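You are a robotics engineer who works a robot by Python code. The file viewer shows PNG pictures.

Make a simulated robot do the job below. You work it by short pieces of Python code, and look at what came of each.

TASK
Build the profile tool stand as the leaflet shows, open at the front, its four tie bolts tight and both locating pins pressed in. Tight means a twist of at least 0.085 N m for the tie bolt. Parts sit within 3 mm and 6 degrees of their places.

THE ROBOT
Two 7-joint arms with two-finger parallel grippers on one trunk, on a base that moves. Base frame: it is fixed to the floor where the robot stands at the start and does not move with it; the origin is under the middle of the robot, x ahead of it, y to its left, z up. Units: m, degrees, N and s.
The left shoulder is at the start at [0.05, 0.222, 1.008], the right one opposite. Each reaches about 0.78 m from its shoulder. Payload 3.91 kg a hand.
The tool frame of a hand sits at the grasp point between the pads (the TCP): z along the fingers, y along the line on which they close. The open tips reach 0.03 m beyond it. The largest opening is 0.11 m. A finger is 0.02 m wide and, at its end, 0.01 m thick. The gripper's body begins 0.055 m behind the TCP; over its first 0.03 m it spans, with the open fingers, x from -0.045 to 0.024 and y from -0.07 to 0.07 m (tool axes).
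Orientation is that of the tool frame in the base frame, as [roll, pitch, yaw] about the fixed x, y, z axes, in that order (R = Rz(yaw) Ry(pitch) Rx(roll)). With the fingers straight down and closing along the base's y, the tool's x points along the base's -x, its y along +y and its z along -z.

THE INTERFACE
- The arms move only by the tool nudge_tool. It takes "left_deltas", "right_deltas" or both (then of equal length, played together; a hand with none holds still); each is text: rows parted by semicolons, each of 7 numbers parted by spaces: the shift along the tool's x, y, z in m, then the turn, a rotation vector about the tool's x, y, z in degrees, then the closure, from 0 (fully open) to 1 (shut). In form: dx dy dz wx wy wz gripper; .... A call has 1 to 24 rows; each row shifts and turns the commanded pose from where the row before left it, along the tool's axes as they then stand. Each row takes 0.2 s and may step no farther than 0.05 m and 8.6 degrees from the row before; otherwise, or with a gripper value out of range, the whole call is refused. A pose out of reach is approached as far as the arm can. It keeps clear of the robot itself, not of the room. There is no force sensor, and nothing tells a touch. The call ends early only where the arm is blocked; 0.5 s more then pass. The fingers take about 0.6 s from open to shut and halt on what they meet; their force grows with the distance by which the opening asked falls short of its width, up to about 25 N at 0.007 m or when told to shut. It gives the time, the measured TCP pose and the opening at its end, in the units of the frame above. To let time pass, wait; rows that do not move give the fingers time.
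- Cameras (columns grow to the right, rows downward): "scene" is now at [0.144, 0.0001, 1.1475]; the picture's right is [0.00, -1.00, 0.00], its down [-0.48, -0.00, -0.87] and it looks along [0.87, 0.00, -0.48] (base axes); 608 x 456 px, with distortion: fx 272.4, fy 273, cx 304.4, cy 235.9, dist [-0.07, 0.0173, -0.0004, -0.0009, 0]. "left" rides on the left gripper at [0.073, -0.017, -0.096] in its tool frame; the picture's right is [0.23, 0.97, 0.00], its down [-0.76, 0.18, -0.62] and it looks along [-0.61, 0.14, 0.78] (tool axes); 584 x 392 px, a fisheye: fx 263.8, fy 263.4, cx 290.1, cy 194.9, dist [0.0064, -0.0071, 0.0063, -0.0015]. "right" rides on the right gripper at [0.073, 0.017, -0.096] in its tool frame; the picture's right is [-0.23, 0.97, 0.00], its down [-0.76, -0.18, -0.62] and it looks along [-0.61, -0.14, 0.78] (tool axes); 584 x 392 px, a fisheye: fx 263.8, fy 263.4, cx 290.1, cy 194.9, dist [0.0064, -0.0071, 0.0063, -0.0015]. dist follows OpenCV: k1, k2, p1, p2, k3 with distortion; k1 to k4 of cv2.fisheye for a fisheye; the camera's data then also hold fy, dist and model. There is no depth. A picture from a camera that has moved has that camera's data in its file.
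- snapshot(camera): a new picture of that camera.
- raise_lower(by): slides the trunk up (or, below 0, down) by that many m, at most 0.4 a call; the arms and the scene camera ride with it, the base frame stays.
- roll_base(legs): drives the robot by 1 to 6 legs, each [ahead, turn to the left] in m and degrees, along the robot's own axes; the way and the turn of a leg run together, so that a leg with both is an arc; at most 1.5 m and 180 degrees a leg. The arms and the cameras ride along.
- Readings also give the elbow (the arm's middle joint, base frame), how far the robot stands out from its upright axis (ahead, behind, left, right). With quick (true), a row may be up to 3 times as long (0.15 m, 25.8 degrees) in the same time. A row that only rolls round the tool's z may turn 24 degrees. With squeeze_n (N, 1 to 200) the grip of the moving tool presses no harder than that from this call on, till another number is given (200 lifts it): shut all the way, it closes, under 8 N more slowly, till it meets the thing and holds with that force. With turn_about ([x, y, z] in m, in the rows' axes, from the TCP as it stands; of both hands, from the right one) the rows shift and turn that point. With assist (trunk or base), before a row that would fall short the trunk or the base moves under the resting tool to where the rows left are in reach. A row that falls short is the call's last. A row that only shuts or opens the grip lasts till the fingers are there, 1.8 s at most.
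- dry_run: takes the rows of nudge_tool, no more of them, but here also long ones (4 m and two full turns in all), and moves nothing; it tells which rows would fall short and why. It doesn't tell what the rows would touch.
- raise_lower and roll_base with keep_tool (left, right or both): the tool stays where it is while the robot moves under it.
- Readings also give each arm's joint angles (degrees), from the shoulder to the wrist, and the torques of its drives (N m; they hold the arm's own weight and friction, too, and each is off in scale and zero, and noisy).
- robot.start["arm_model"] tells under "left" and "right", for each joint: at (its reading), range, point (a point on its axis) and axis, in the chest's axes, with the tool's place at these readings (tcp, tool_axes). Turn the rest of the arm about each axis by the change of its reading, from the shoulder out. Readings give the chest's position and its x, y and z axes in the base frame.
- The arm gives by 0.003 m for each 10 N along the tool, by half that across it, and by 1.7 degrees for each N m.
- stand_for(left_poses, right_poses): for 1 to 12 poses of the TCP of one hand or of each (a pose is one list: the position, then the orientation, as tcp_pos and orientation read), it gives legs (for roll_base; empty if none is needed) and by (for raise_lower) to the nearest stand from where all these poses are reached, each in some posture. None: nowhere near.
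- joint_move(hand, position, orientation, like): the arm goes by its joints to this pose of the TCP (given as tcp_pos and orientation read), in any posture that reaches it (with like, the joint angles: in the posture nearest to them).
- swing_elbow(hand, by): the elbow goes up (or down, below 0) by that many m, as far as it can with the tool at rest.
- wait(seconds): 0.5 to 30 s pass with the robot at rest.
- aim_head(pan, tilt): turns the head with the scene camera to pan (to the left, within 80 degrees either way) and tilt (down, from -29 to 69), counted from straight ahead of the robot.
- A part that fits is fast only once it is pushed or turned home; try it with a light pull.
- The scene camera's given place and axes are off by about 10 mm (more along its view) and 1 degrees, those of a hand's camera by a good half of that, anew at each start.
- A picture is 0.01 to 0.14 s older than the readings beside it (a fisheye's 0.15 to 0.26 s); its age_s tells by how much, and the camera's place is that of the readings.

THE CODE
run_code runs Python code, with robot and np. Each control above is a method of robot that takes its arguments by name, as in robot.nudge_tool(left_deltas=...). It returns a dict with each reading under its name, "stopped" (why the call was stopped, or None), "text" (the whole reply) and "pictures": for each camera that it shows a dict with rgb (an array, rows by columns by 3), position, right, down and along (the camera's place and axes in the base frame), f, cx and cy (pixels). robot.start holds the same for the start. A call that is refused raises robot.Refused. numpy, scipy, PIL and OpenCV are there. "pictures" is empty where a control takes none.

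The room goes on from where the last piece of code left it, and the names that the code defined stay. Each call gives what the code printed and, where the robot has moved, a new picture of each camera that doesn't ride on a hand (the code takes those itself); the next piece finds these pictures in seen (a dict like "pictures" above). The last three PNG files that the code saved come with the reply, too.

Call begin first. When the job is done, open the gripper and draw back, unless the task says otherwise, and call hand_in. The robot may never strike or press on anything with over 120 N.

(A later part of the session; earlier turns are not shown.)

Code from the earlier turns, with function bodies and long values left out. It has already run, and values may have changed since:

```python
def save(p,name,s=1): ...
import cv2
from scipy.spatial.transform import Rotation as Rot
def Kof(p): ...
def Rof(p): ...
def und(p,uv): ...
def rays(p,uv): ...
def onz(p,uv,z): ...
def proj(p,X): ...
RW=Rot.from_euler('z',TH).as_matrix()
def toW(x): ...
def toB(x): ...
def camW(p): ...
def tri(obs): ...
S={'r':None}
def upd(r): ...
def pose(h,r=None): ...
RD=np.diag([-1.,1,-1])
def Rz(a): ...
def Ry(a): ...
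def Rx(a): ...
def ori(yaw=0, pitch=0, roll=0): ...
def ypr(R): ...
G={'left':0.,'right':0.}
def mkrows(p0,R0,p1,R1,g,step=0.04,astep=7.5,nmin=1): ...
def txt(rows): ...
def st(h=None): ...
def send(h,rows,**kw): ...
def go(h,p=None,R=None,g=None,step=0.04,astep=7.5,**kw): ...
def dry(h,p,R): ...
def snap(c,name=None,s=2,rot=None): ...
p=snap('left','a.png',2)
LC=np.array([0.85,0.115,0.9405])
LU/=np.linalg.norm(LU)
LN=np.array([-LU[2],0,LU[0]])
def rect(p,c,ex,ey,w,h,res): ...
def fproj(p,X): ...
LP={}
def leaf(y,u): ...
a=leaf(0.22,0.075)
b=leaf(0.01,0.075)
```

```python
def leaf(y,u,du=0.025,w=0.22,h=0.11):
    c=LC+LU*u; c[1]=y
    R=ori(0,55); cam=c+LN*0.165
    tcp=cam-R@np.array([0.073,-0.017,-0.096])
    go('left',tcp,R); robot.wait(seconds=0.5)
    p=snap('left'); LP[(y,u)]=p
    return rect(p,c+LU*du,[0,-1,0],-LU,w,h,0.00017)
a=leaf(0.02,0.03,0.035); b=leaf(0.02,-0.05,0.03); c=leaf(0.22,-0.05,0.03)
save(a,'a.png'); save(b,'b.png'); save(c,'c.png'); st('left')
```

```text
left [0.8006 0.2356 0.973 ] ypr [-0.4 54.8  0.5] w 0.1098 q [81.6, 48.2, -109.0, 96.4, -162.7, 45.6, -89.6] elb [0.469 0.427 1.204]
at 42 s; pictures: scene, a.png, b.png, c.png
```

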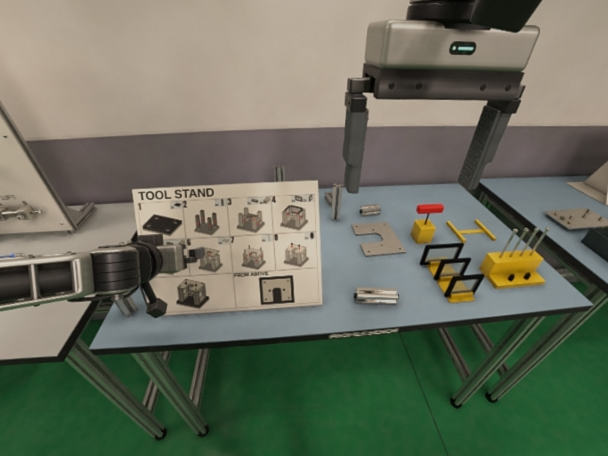

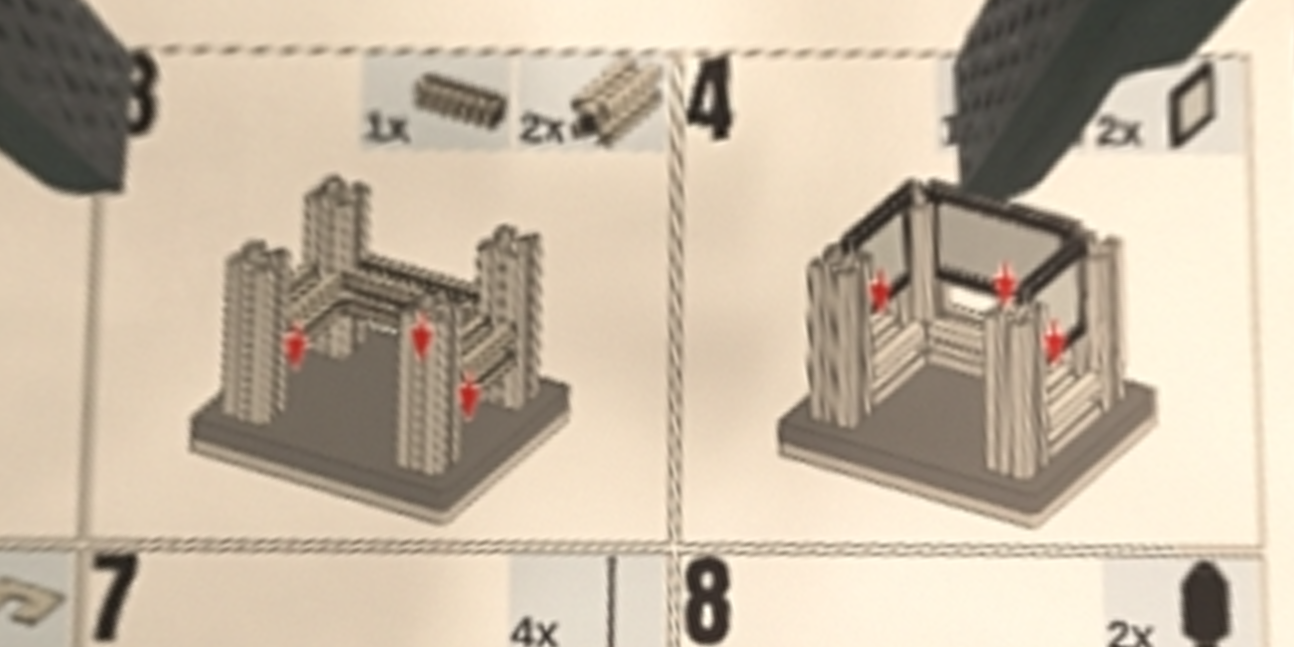

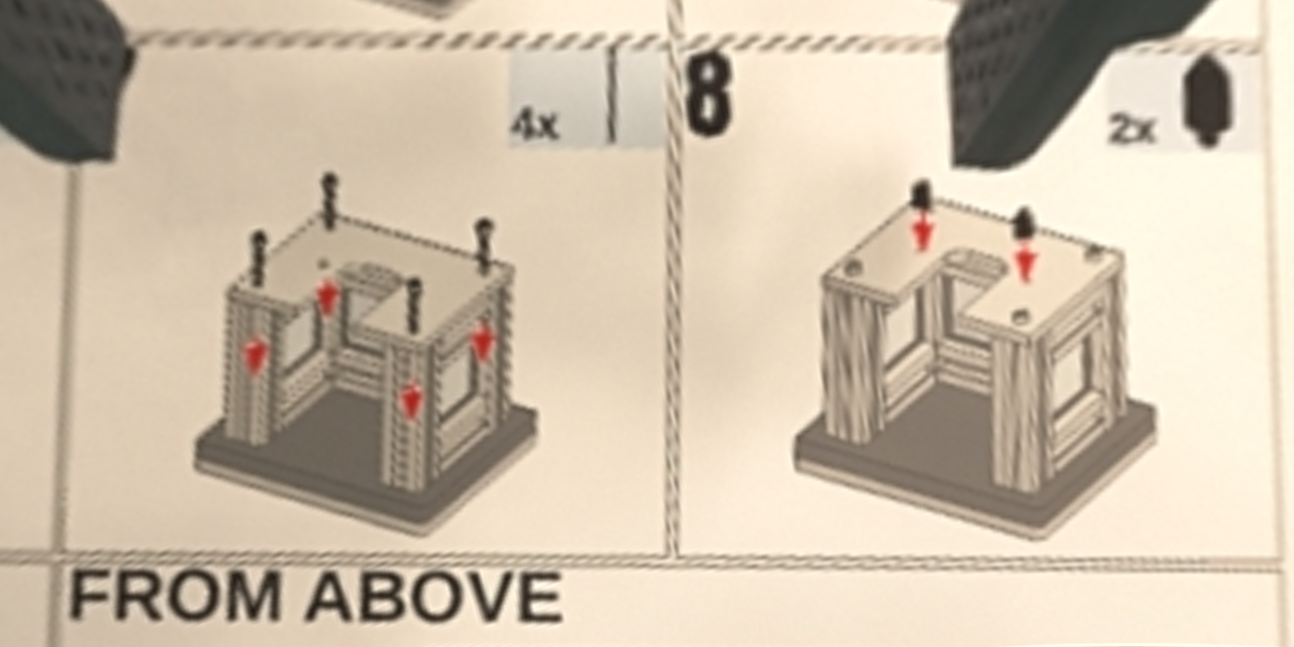

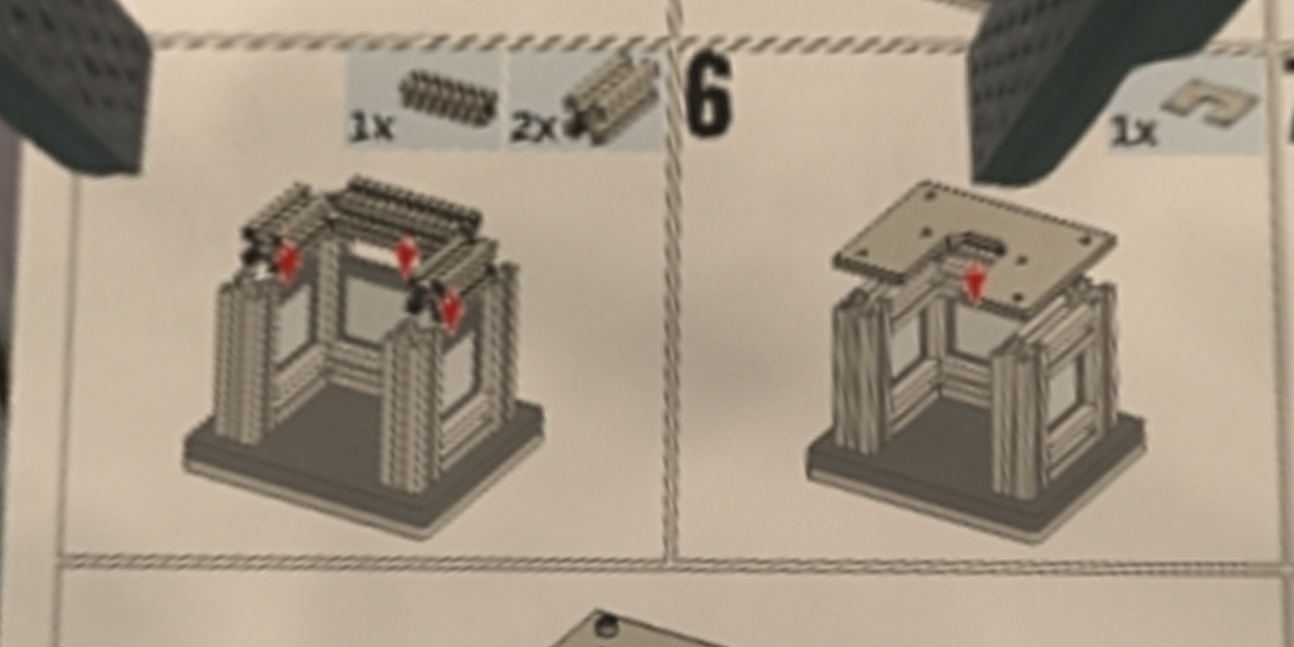

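```python
a=leaf(0.22,-0.125,0.025); b=leaf(0.02,-0.125,0.025)
save(a,'a.png'); save(b,'b.png'); st('left')
```

```text
left [0.7961 0.2283 0.9597] ypr [ 0.  54.   0.5] w 0.1098 q [77.0, 47.6, -104.7, 96.4, -163.6, 47.6, -91.2] elb [0.466 0.424 1.186]
at 44 s; pictures: scene, a.png, b.png
```

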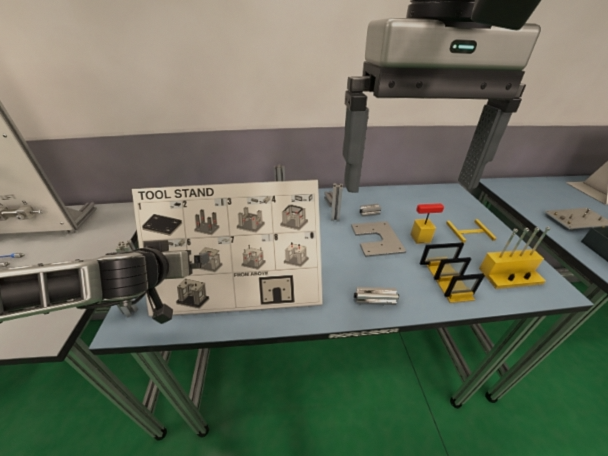

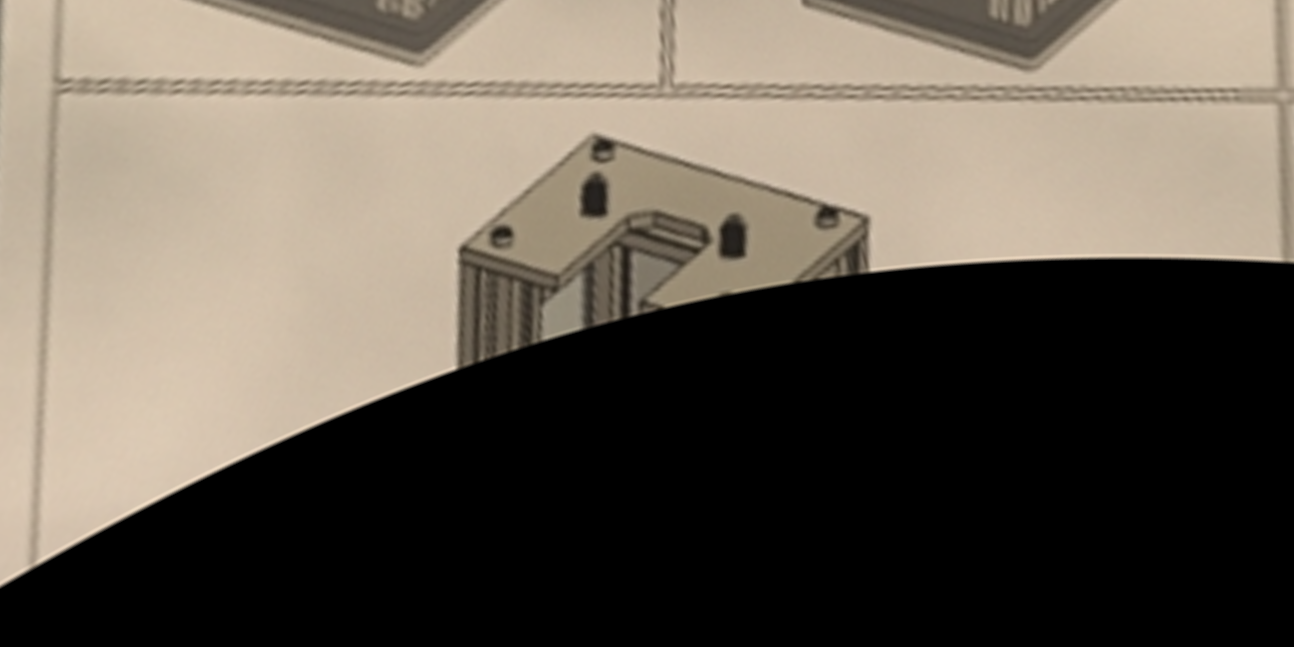

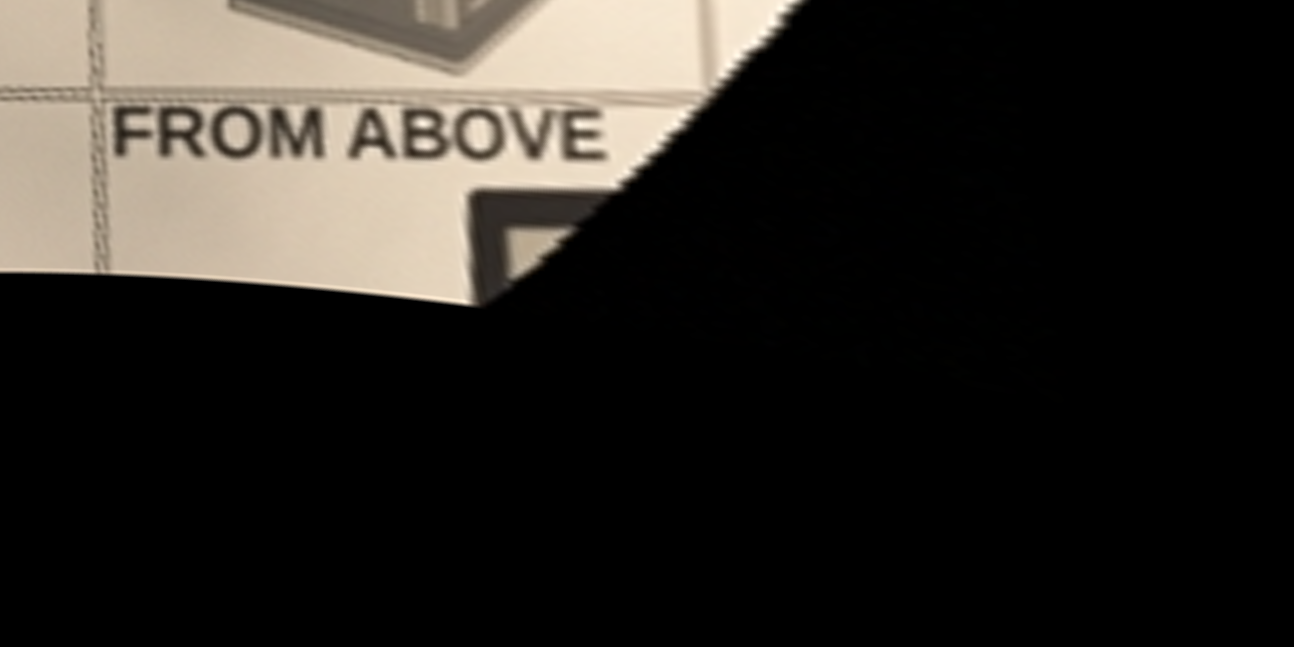

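```python
print(S['r']['text'][:600]); print(S['r'].keys())
def go(h,p=None,R=None,g=None,step=0.04,astep=7.5,quiet=False,**kw):
    p0,R0=pose(h)
    p=p0 if p is None else np.array(p,float); R=R0 if R is None else R
    if g is not None: G[h]=g
    r=send(h,mkrows(p0,R0,p,R,G[h],step,astep),**kw)
    p1,R1=pose(h); e=p1-p; ae=np.degrees(Rot.from_matrix(R1@R.T).magnitude())
    r['ok']=not(np.linalg.norm(e)>0.004 or ae>2 or r['stopped'])
    if not r['ok'] and not quiet: print('SHORT',h,e,round(ae,1),r['text'].split('\n')[0][:300],'|',r['text'].split('\n')[-1][:300])
    return r
go('left',[0.76,0.2,0.98],ori(0,35))
go('left',[0.765,0.22,0.92],ori(0,30)); robot.wait(seconds=0.5)
p=snap('left'); c=LC+LU*-0.105; c[1]=0.22; save(rect(p,c,[0,-1,0],-LU,0.2,0.11,0.00017),'a.png'); st('left')
go('left',[0.765,0.03,0.92],ori(0,30)); robot.wait(seconds=0.5)
p=snap('left'); c[1]=0.02; save(rect(p,c,[0,-1,0],-LU,0.2,0.11,0.00017),'b.png'); st('left')
```

```text
clock: 43.8
left_tcp_pos: [0.9697, -0.2365, 0.9597]
left_orientation: [179.5, 54.0, -134.2]
left_width: 0.1098
left_joint angles: [77.0, 47.6, -104.7, 96.4, -163.6, 47.6, -91.2]
left_joint torques: [9.26, 1.98, 8.14, 1.35, -0.26, -0.12, -0.05]
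left_elbow: [0.5996, -0.3368, 1.1864]
left hand out of reach, approached as far as the arm can: row 1 (row 1: joint 5 at its end (1 is at the shoulder); short by 0.026 m and 1.0 degrees)
right_tcp_pos: [1.0862, -0.6394, 1.253]
right_orientation: [-180.0, 0.2, -134.5]
right_width: 0.1102
right_joint angles: [113.8, 36.3, -80.3, 102.1, -65.1, 108.2, -108.4
dict_keys(['stopped', 'text', 'clock', 'left_tcp_pos', 'left_orientation', 'left_width', 'left_joint angles', 'left_joint torques', 'left_elbow', 'left hand out of reach, approached as far as the arm can', 'right_tcp_pos', 'right_orientation', 'right_width', 'right_joint angles', 'right_joint torques', 'right_elbow', "left joints allow a turn about the tool's z of", 'trunk travel left (down, up)', 'robot x, y, heading', 'stands out', 'chest position', 'chest axes', 'head pan, tilt', 'pictures'])
left [0.7636 0.2204 0.9189] ypr [-0.2 30.   0.3] w 0.1098 q [81.7, 43.4, -108.0, 90.6, -126.8, 50.3, -114.2] elb [0.481 0.409 1.202]
left [0.766  0.0302 0.9189] ypr [ 0.2 29.7 -0.1] w 0.1098 q [78.9, 14.0, -104.9, 77.5, -128.3, 61.6, -100.6] elb [0.545 0.27  1.181]
at 49 s; pictures: scene, a.png, b.png
```

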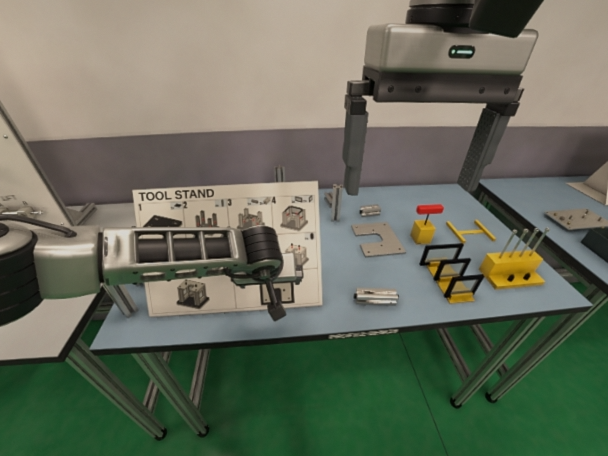

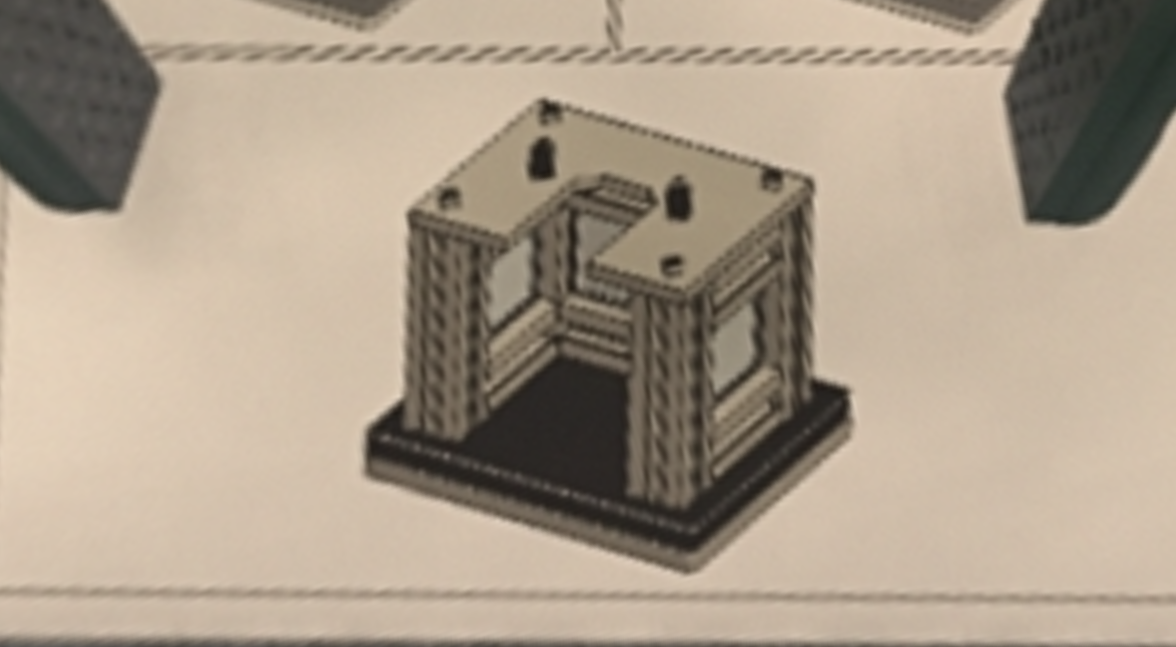

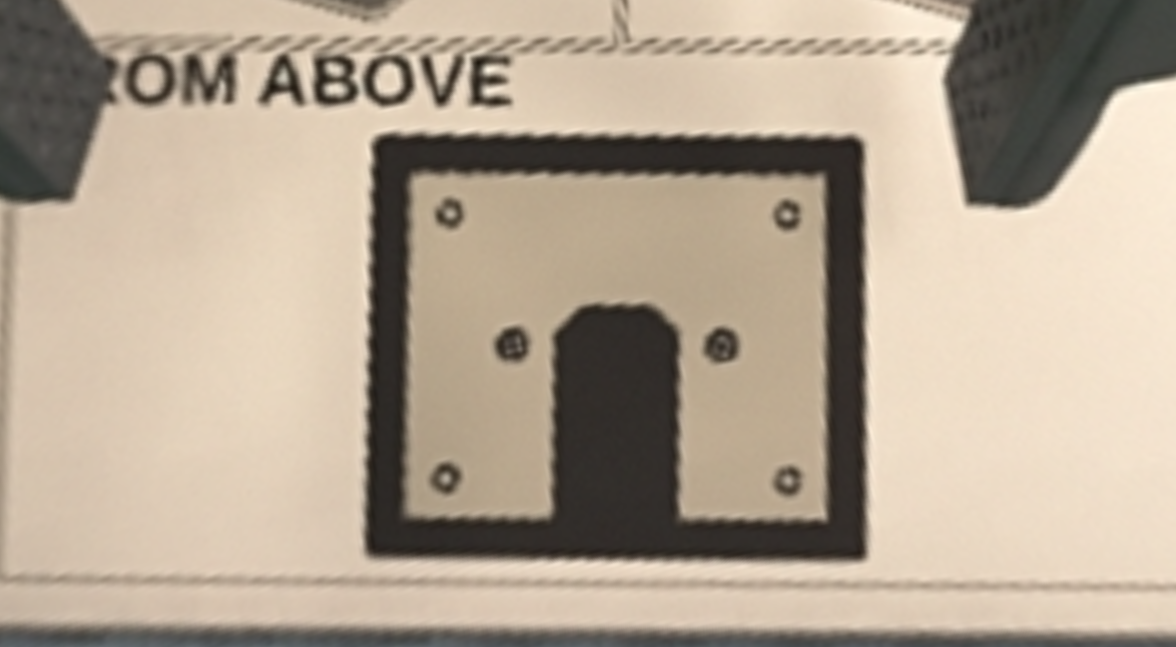

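```python
def go(h,p=None,R=None,g=None,step=0.04,astep=7.5,quiet=False,**kw):
    p0,R0=pose(h)
    p=p0 if p is None else np.array(p,float); R=R0 if R is None else R
    if g is not None: G[h]=g
    r=send(h,mkrows(p0,R0,p,R,G[h],step,astep),**kw)
    p1,R1=pose(h); e=p1-p; ae=np.degrees(Rot.from_matrix(R1@R.T).magnitude())
    r['ok']=not(np.linalg.norm(e)>0.004 or ae>2 or r['stopped'])
    if not r['ok'] and not quiet: print('SHORT',h,e,round(ae,1),[l[:300] for l in r['text'].split('\n') if 'reach' in l or 'block' in l])
    return r
go('left',[0.72,0.15,1.05],ori(0,20))
go('left',[0.66,0.26,1.25],ori(0,0))
go('right',[0.62,-0.28,1.25],ori(0,0))
r=upd(robot.roll_base(legs=[[0.2,0]])); st()
robot.aim_head(pan=0,tilt=40)
ps=snap('scene','a.png',2); pl=snap('left','b.png',2); pr=snap('right','c.png',2)
```

```text
left [0.8599 0.2601 1.2511] ypr [-0.2 -0.3 -0.3] w 0.1098 q [117.8, 48.7, -92.0, 87.3, -71.6, 109.4, -138.3] elb [0.644 0.424 1.336]
right [ 0.8193 -0.2804  1.2486] ypr [-0.5 -0.  -0. ] w 0.1102 q [121.1, 54.3, -93.8, 96.9, -68.7, 109.0, -134.4] elb [ 0.619 -0.457  1.337]
base [ 0.4077 -0.0056] -0.5 chest z 1.2414 t 56.1
at 57 s; pictures: scene, a.png, b.png, c.png
```

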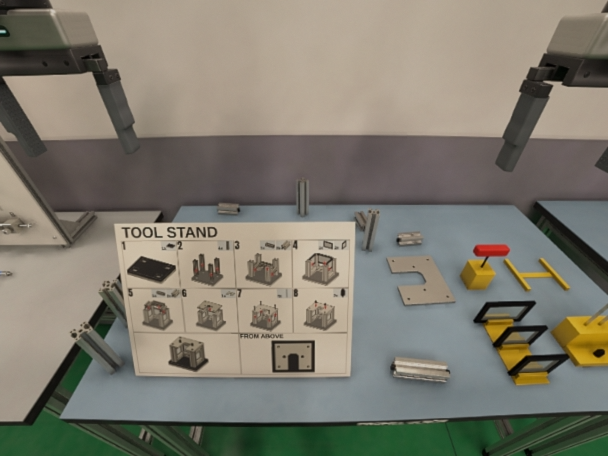

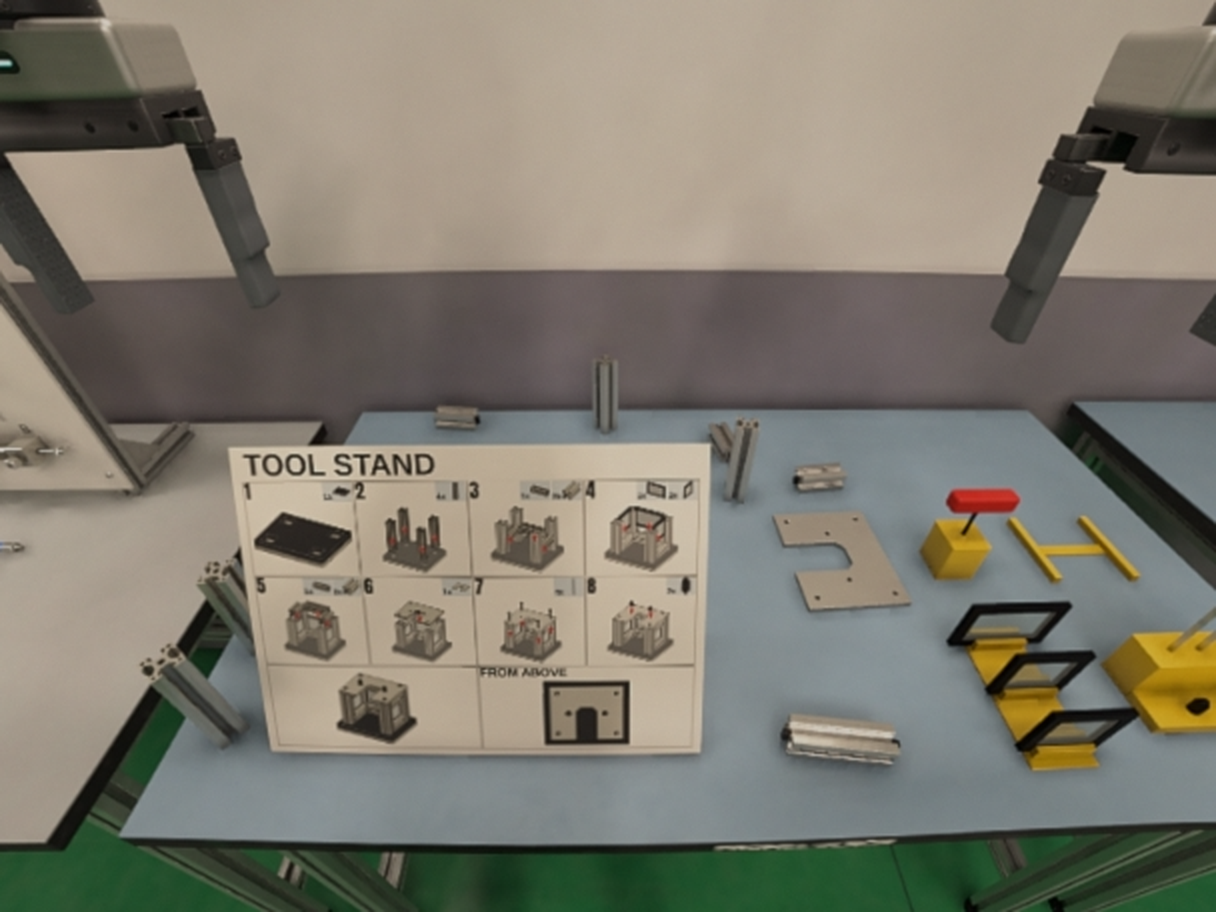

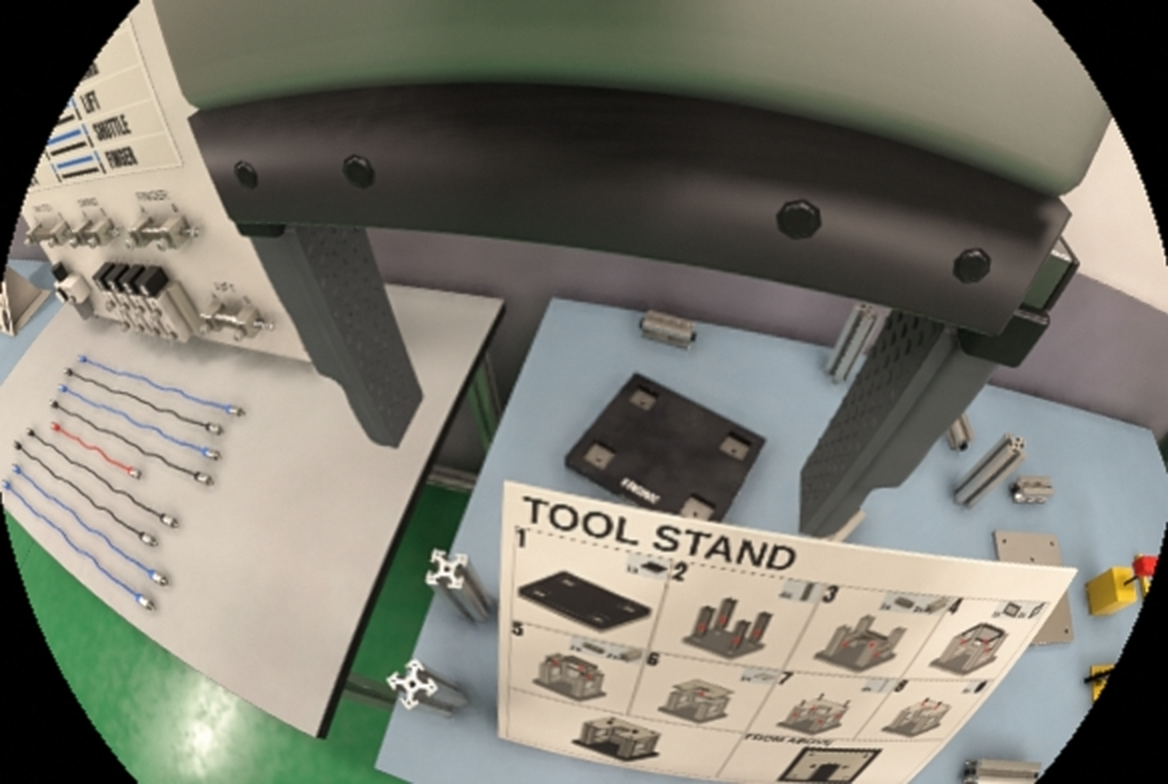

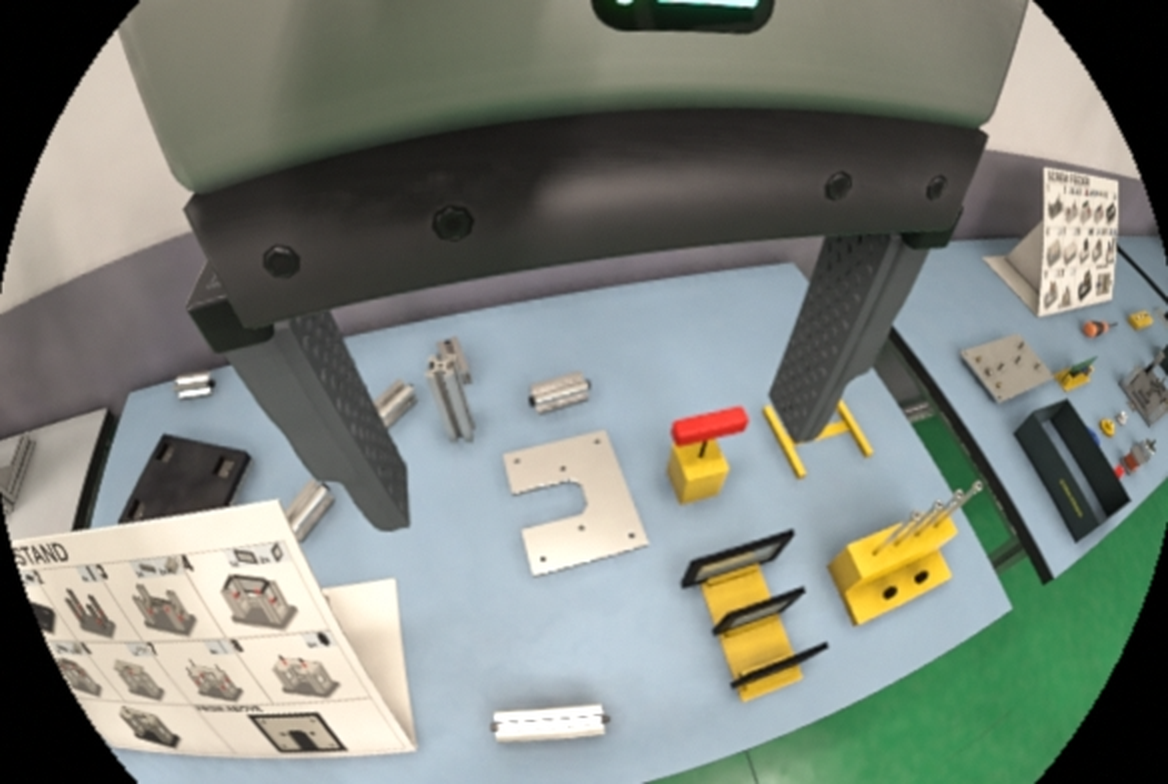

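```python
def px(uv,s=2,rot=True,W=584,H=392):
    uv=(np.array(uv,float).reshape(-1,2)+0.5)/s-0.5
    return np.c_[W-1-uv[:,0],H-1-uv[:,1]] if rot else uv
print('base corners',onz(pl,px([(637,374),(766,438),(566,458)]),0.82))
print('pockets',onz(pl,px([(644,397),(737,445),(597,455),(697,509)]),0.82))
print('scene',onz(ps,px([(457,420),(604,428),(720,440),(735,497),(820,478),(840,742),(225,738),(255,645),(850,560),(956,565)],2,False),0.81))
print('edge',onz(ps,px([(122,836),(700,843),(1200,822),(362,412),(1028,410)],2,False),0.80))
robot.aim_head(pan=0,tilt=69)
p=snap('scene','a.png',1.5)
print(S['r']['text'])
```

```text
base corners [[1.2422 0.2776 0.82  ]
 [1.1767 0.102  0.82  ]
 [1.0961 0.337  0.82  ]]
pockets [[1.2062 0.2626 0.82  ]
 [1.1585 0.1387 0.82  ]
 [1.1083 0.3026 0.82  ]
 [1.0627 0.1784 0.82  ]]
scene [[ 1.3452  0.2591  0.81  ]
 [ 1.3177 -0.0033  0.81  ]
 [ 1.2812 -0.2001  0.81  ]
 [ 1.1389 -0.1992  0.81  ]
 [ 1.181  -0.3422  0.81  ]
 [ 0.7739 -0.2404  0.81  ]
 [ 0.7795  0.3859  0.81  ]
 [ 0.8884  0.4059  0.81  ]
 [ 1.0131 -0.3319  0.81  ]
 [ 1.0008 -0.475   0.81  ]]
edge [[ 0.6918  0.4439  0.8   ]
 [ 0.6907 -0.0887  0.8   ]
 [ 0.6905 -0.5673  0.8   ]
 [ 1.3891  0.4497  0.8   ]
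 [ 1.3893 -0.8264  0.8   ]]
clock: 56.1
left_tcp_pos: [0.9913, -0.1686, 1.2511]
left_orientation: [-179.7, -0.3, -134.4]
left_width: 0.1098
left_joint angles: [117.8, 48.7, -92.0, 87.3, -71.6, 109.4, -138.3]
left_joint torques: [7.94, -2.81, 7.25, -1.41, 0.03, -0.1, 0.0]
left_elbow: [0.7234, -0.2089, 1.3356]
right_tcp_pos: [1.3505, -0.5745, 1.2486]
right_orientation: [-180.0, 0.0, -134.7]
right_width: 0.1102
right_joint angles: [121.1, 54.3, -93.8, 96.9, -68.7, 109.0, -134.4]
right_joint torques: [8.89, -2.59, 5.94, -1.06, -0.02, -0.02, 0.04]
right_elbow: [1.3374, -0.8413, 1.3369]
trunk travel left (down, up): [-0.484, -0.001]
robot x, y, heading: [0.8665, -0.678, 45.3]
stands out: [0.501, 0.293, 0.495, 0.516]
chest position: [0.8648, -0.6781, 1.2414]
chest axes: [[0.7028, 0.7114, -0.0003], [-0.7114, 0.7028, 0.0], [0.0002, 0.0002, 1.0]]
head pan, tilt: [-5.0, 38.0]
at 58 s; pictures: scene, a.png
```

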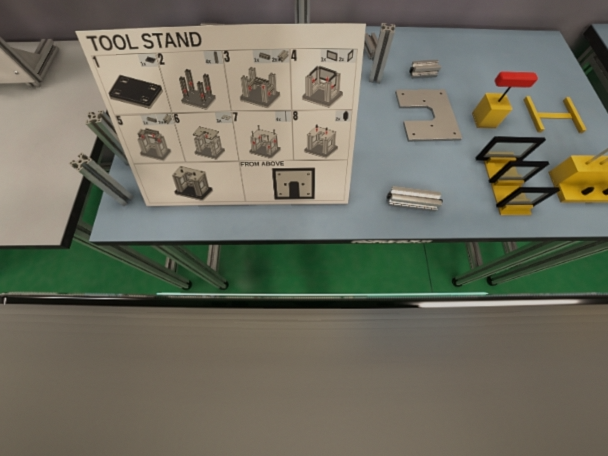

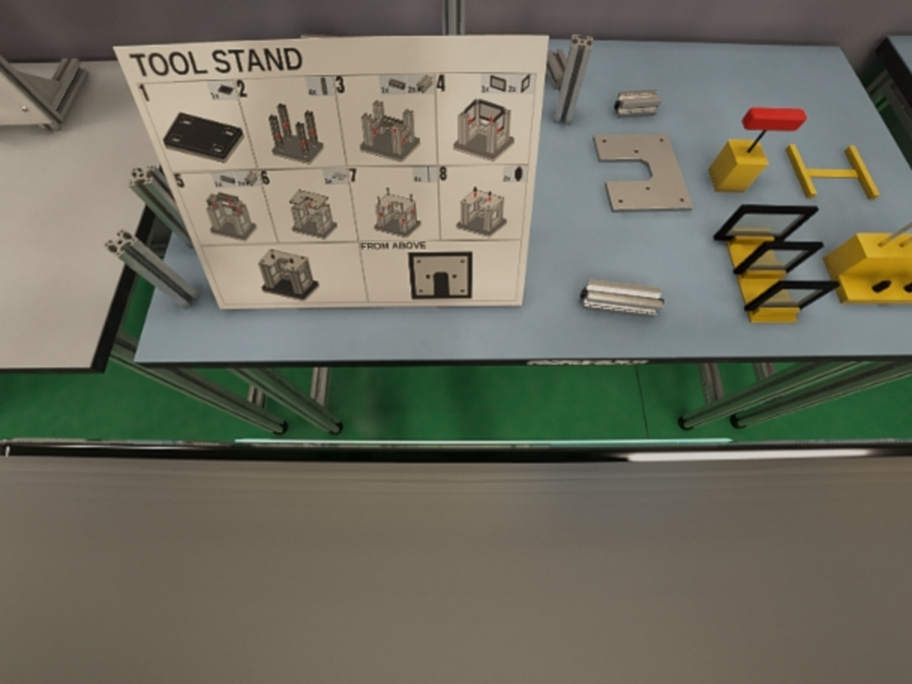

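```python
robot.aim_head(pan=0,tilt=45)
dry('right',[0.72,-0.42,1.15],ori(90,0)); dry('right',[0.72,-0.42,1.15],ori(-30,0))
go('right',[0.72,-0.42,1.15],ori(110,0)); st('right')
p=snap('right','a.png',2); print({k:v for k,v in S['r'].items() if 'allow' in k})
```

```text
right hand would fall short: row 1 (row 1: joint 6, 7 at its end (1 is at the shoulder); short by 0.12 m and 54.0 degrees; another posture of the arm reaches the last pose; with assist the robot looks for a place from which the rows are in reach)
every row is in reach
SHORT right [0.0666 0.0937 0.0657] 73.7 ['right hand out of reach, approached as far as the arm can: row 6 (row 6: joint 6, 7 at its end (1 is at the shoulder); short by 0.013 m and 7.0 degrees)']
right [ 0.7866 -0.3263  1.2157] ypr [36.3 -0.   0. ] w 0.1102 q [105.4, 65.8, -76.3, 105.8, -75.2, 114.6, -172.7] elb [ 0.587 -0.488  1.283]
{"right joints allow a turn about the tool's z of": [340.0, 0.0]}
at 61 s; pictures: scene, a.png
```

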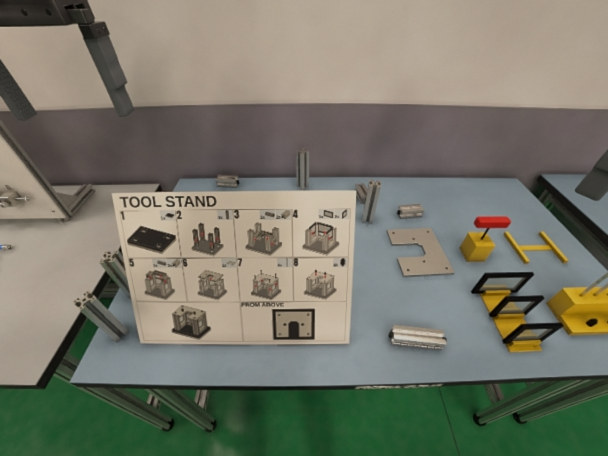

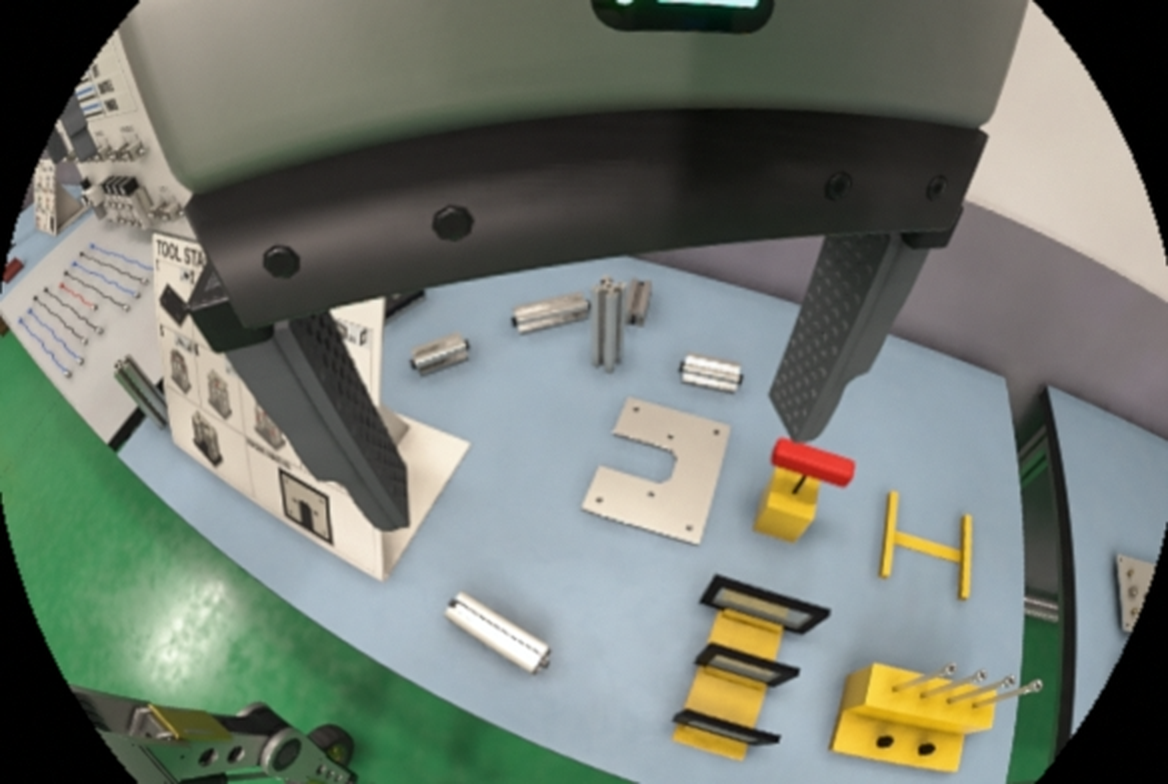

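```python
def spin(h,deg,step=20):
    # turn about the tool's own z so that W yaw changes by deg (fingers down)
    n=int(np.ceil(abs(deg)/step)); return send(h,[[0,0,0,0,0,-deg/n,G[h]]]*n)
spin('right',-256)
go('right',[0.8,-0.35,1.15],ori(-230,0)); st('right')
p=snap('right','a.png',2); pbody=p
```

```text
right [ 0.7986 -0.349   1.1493] ypr [129.9   0.4   0. ] w 0.1102 q [110.2, 70.9, -95.5, 107.2, -79.2, 101.0, 86.7] elb [ 0.559 -0.502  1.281]
at 65 s; pictures: scene, a.png
```

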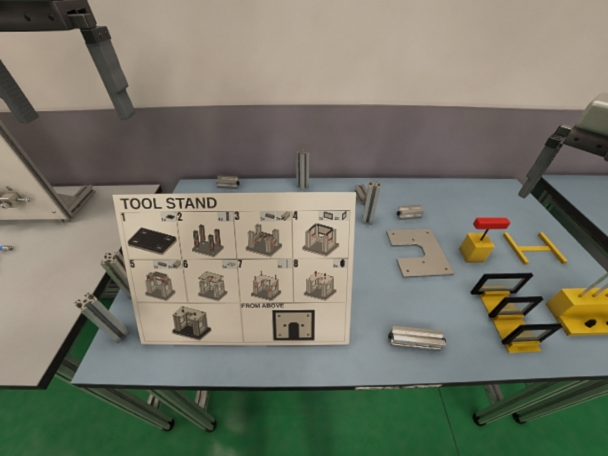

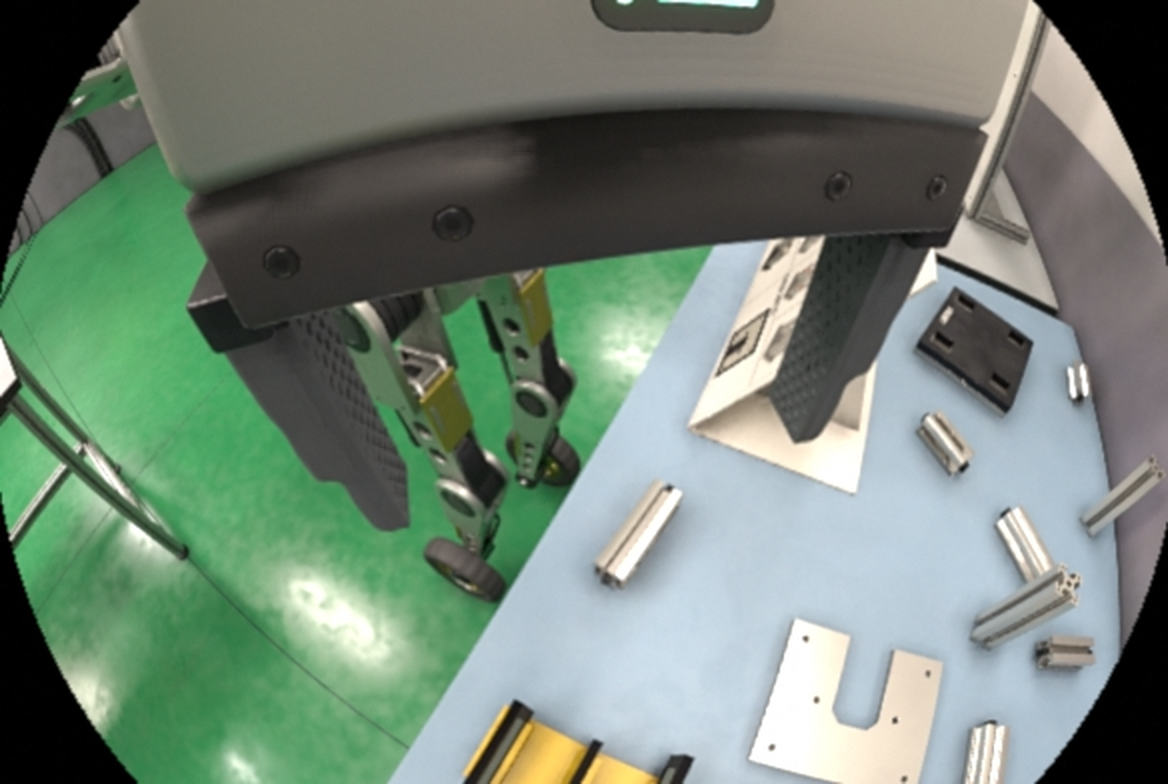

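```python
go('right',[0.72,-0.36,1.1],ori(-240,30)); st('right')
p=snap('right','a.png',2); pbody2=p
go('right',[0.62,-0.42,1.0],ori(-255,30)); st('right')
p=snap('right','b.png',2); pbody3=p
```

```text
right [ 0.721  -0.361   1.1004] ypr [120.6  29.7  -0.2] w 0.1102 q [101.0, 86.1, -97.4, 106.6, -58.7, 97.6, 82.6] elb [ 0.491 -0.527  1.247]
right [ 0.6211 -0.419   1.0007] ypr [104.5  30.1  -0.3] w 0.1102 q [95.6, 111.6, -108.6, 114.6, -67.9, 85.5, 75.0] elb [ 0.363 -0.509  1.223]
at 68 s; pictures: scene, a.png, b.png
```

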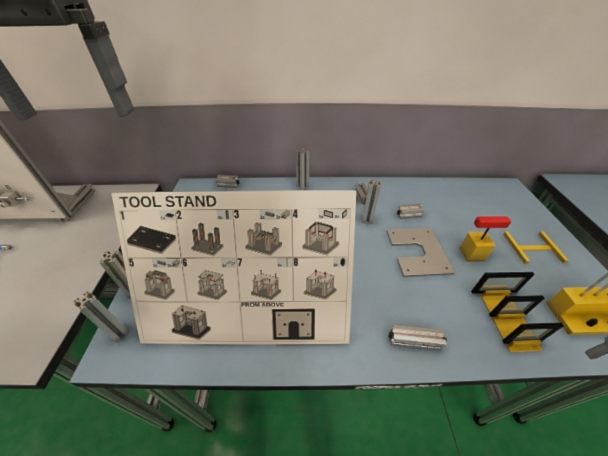

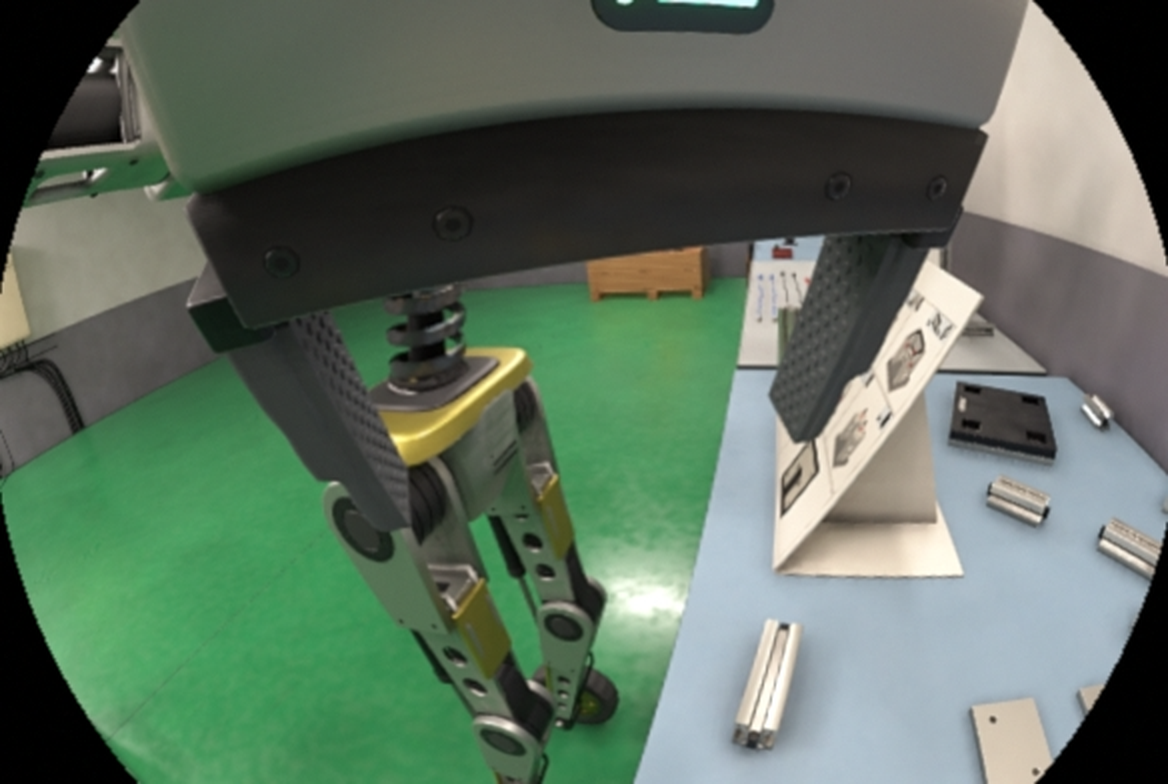

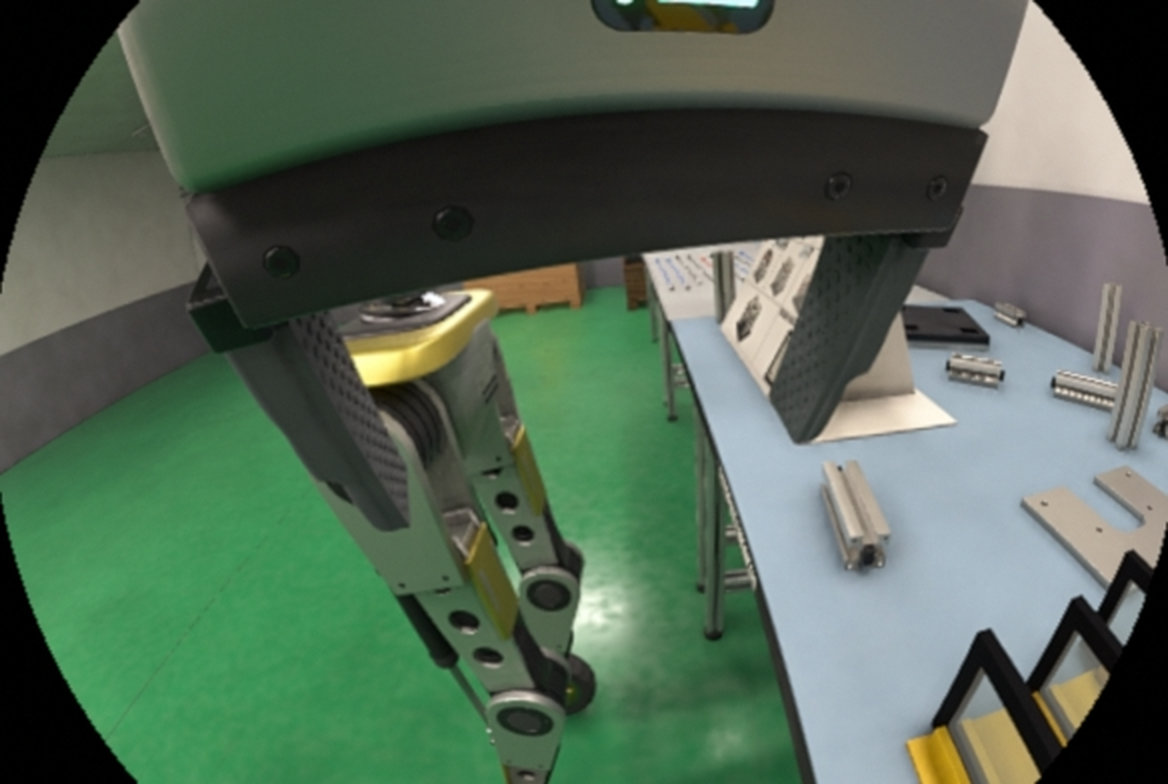

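```python
def T(*obs): return tri([(p,px(uv)[0]) for p,uv in obs])
print('hip far front corner',T((pbody2,(526,352)),(pbody3,(493,292))))
print('near knee',T((pbody2,(502,738)),(pbody3,(522,720)),(pbody,(456,502))))
print('far knee',T((pbody2,(564,627)),(pbody3,(548,595)),(pbody,(532,403))))
print('near thigh yellow top',T((pbody2,(484,580)),(pbody3,(480,523)),(pbody,(450,370))))
print('leaflet foot back right',T((pbody2,(961,574)),(pbody3,(955,423)),(pbody,(855,492))))
print('leaflet foot front right',T((pbody2,(776,572)),(pbody,(690,430))))
print('leaflet top right',T((pbody2,(982,296)),(pr,(279,501)),(pl,(1076,568))))
print('leaflet top left',tri([(ps,(114.5,223.5)),(pl,px((505,481))[0])]))
```

```text
hip far front corner (array([0.4628, 0.112 , 0.9408]), [6.6, 6.6])
near knee (array([ 0.466 , -0.1681,  0.4841]), [10.2, 6.6, 3.8])
far knee (array([0.4705, 0.07  , 0.4767]), [10.2, 6.6, 4.1])
near thigh yellow top (array([ 0.4606, -0.0895,  0.7312]), [5.1, 1.8, 5.9])
leaflet foot back right (array([ 0.9739, -0.0865,  0.7996]), [7.5, 3.7, 4.0])
leaflet foot front right (array([ 0.7854, -0.0903,  0.8019]), [5.3, 5.3])
leaflet top right (array([ 0.9234, -0.0977,  1.0658]), [1.9, 2.3, 2.8])
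leaflet top left (array([0.9192, 0.3243, 1.0782]), [3.3, 3.3])
at 68 s; pictures: none, as the robot has not moved
```

```python
go('right',[0.78,-0.35,1.2],ori(-230,0)); spin('right',140); st('right')
def base():
    x=S['r']['robot x, y, heading']; return np.r_[toW([x[0],x[1],0])[:2],(x[2]-45.8+180)%360-180]
for i in range(3):
    t=upd(robot.wait(seconds=0.5))['clock']
    r=upd(robot.roll_base(legs=[[0.03,0]])); print(base(),r['clock']-t,r['stopped'],r['stands out'],[k for k in r if k not in S.get('keys',r)]); S['keys']=list(r)
st()
```

```text
right [ 0.7807 -0.3484  1.1996] ypr [-89.6   0.4  -0.1] w 0.1102 q [106.8, 70.7, -81.1, 107.8, -76.6, 112.0, -50.7] elb [ 0.565 -0.5    1.277]
[ 0.4332 -0.0034 -0.4   ] 1.2000000000000028 None [0.502, 0.293, 0.495, 0.56] []
[ 0.4645 -0.0071 -0.5   ] 1.0999999999999943 None [0.501, 0.293, 0.495, 0.56] []
[ 0.4944 -0.0035 -0.5   ] 1.1000000000000085 None [0.502, 0.293, 0.495, 0.56] []
left [0.9488 0.2594 1.2516] ypr [-0.2 -0.3 -0.3] w 0.1098 q [117.8, 48.7, -92.0, 87.2, -71.5, 109.4, -138.3] elb [0.737 0.426 1.34 ]
right [ 0.8702 -0.3481  1.1975] ypr [-89.6   0.4  -0.4] w 0.1102 q [106.8, 70.6, -81.1, 107.6, -76.5, 112.1, -50.8] elb [ 0.651 -0.505  1.274]
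base [ 0.4944 -0.0035] -0.5 chest z 1.2418 t 76.9
at 77 s; pictures: scene
```

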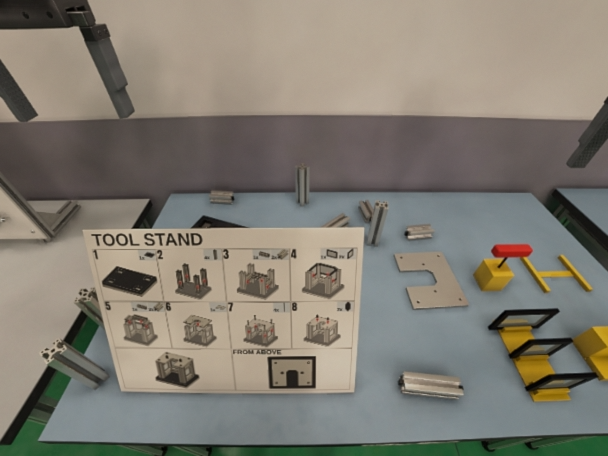

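```python
def yaw_of(h):
    # unwrapped yaw, by joint 7
    y=ypr(pose(h)[1])[0]; q7=S['r'][h+'_joint angles'][6]
    est=-(q7+134) if h=='right' else (q7+134)
    return y+360*np.round((est-y)/360)
def goy(h,p,yaw,pitch=0,roll=0,**kw):
    # long yaw changes first by a pure roll of the tool
    d=yaw-yaw_of(h)
    if abs(d)>40: spin(h,d)
    return go(h,p,ori(yaw,pitch,roll),**kw)
def shot(h,wait=0.5):
    upd(robot.wait(seconds=wait)); 
    p=snap(h); p['tcp'],p['R']=pose(h); p['hand']=h; p['q']=S['r'][h+'_joint angles']; p['w']=S['r'][h+'_width']
    return p
tp=np.array([1.01,-0.33,0.806])
CR=[]
for yaw,pitch,roll,d,z in [(-90,0,0,0.05,1.0),(-90,-15,0,0.0,1.0),(-90,0,15,0.05,1.03),(-45,0,0,0.05,0.99),(0,0,0,0.06,0.99),(0,15,0,0.1,1.0),(0,-15,0,0.02,1.0),(20,0,-12,0.08,1.02),(-135,0,0,0.03,1.0),(-180,0,0,0.02,1.0),(-180,-15,0,0.0,1.02),(-225,0,0,0.03,1.0),(-270,0,0,0.04,1.0),(-270,-12,-12,0.0,1.0)]:
    pos=tp-Rz(yaw)@np.array([d,0,0]); pos[2]=z
    r=goy('right',pos,yaw,pitch,roll); CR.append(shot('right'))
st('right')
ims=[cv2.resize(p['rgb'][::-1,::-1],None,fx=0.66,fy=0.66,interpolation=cv2.INTER_AREA) for p in CR]
ims+= [ims[0]*0]*(16-len(ims))
save(np.vstack([np.hstack(ims[i*4:i*4+4]) for i in range(4)]),'a.png')
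```

```text
right [ 1.0117 -0.3303  0.9988] ypr [ 89.8 -11.5 -11.8] w 0.1102 q [81.6, 53.0, -89.3, 91.5, -111.8, 82.1, 129.3] elb [ 0.736 -0.456  1.213]
at 107 s; pictures: scene, a.png
```

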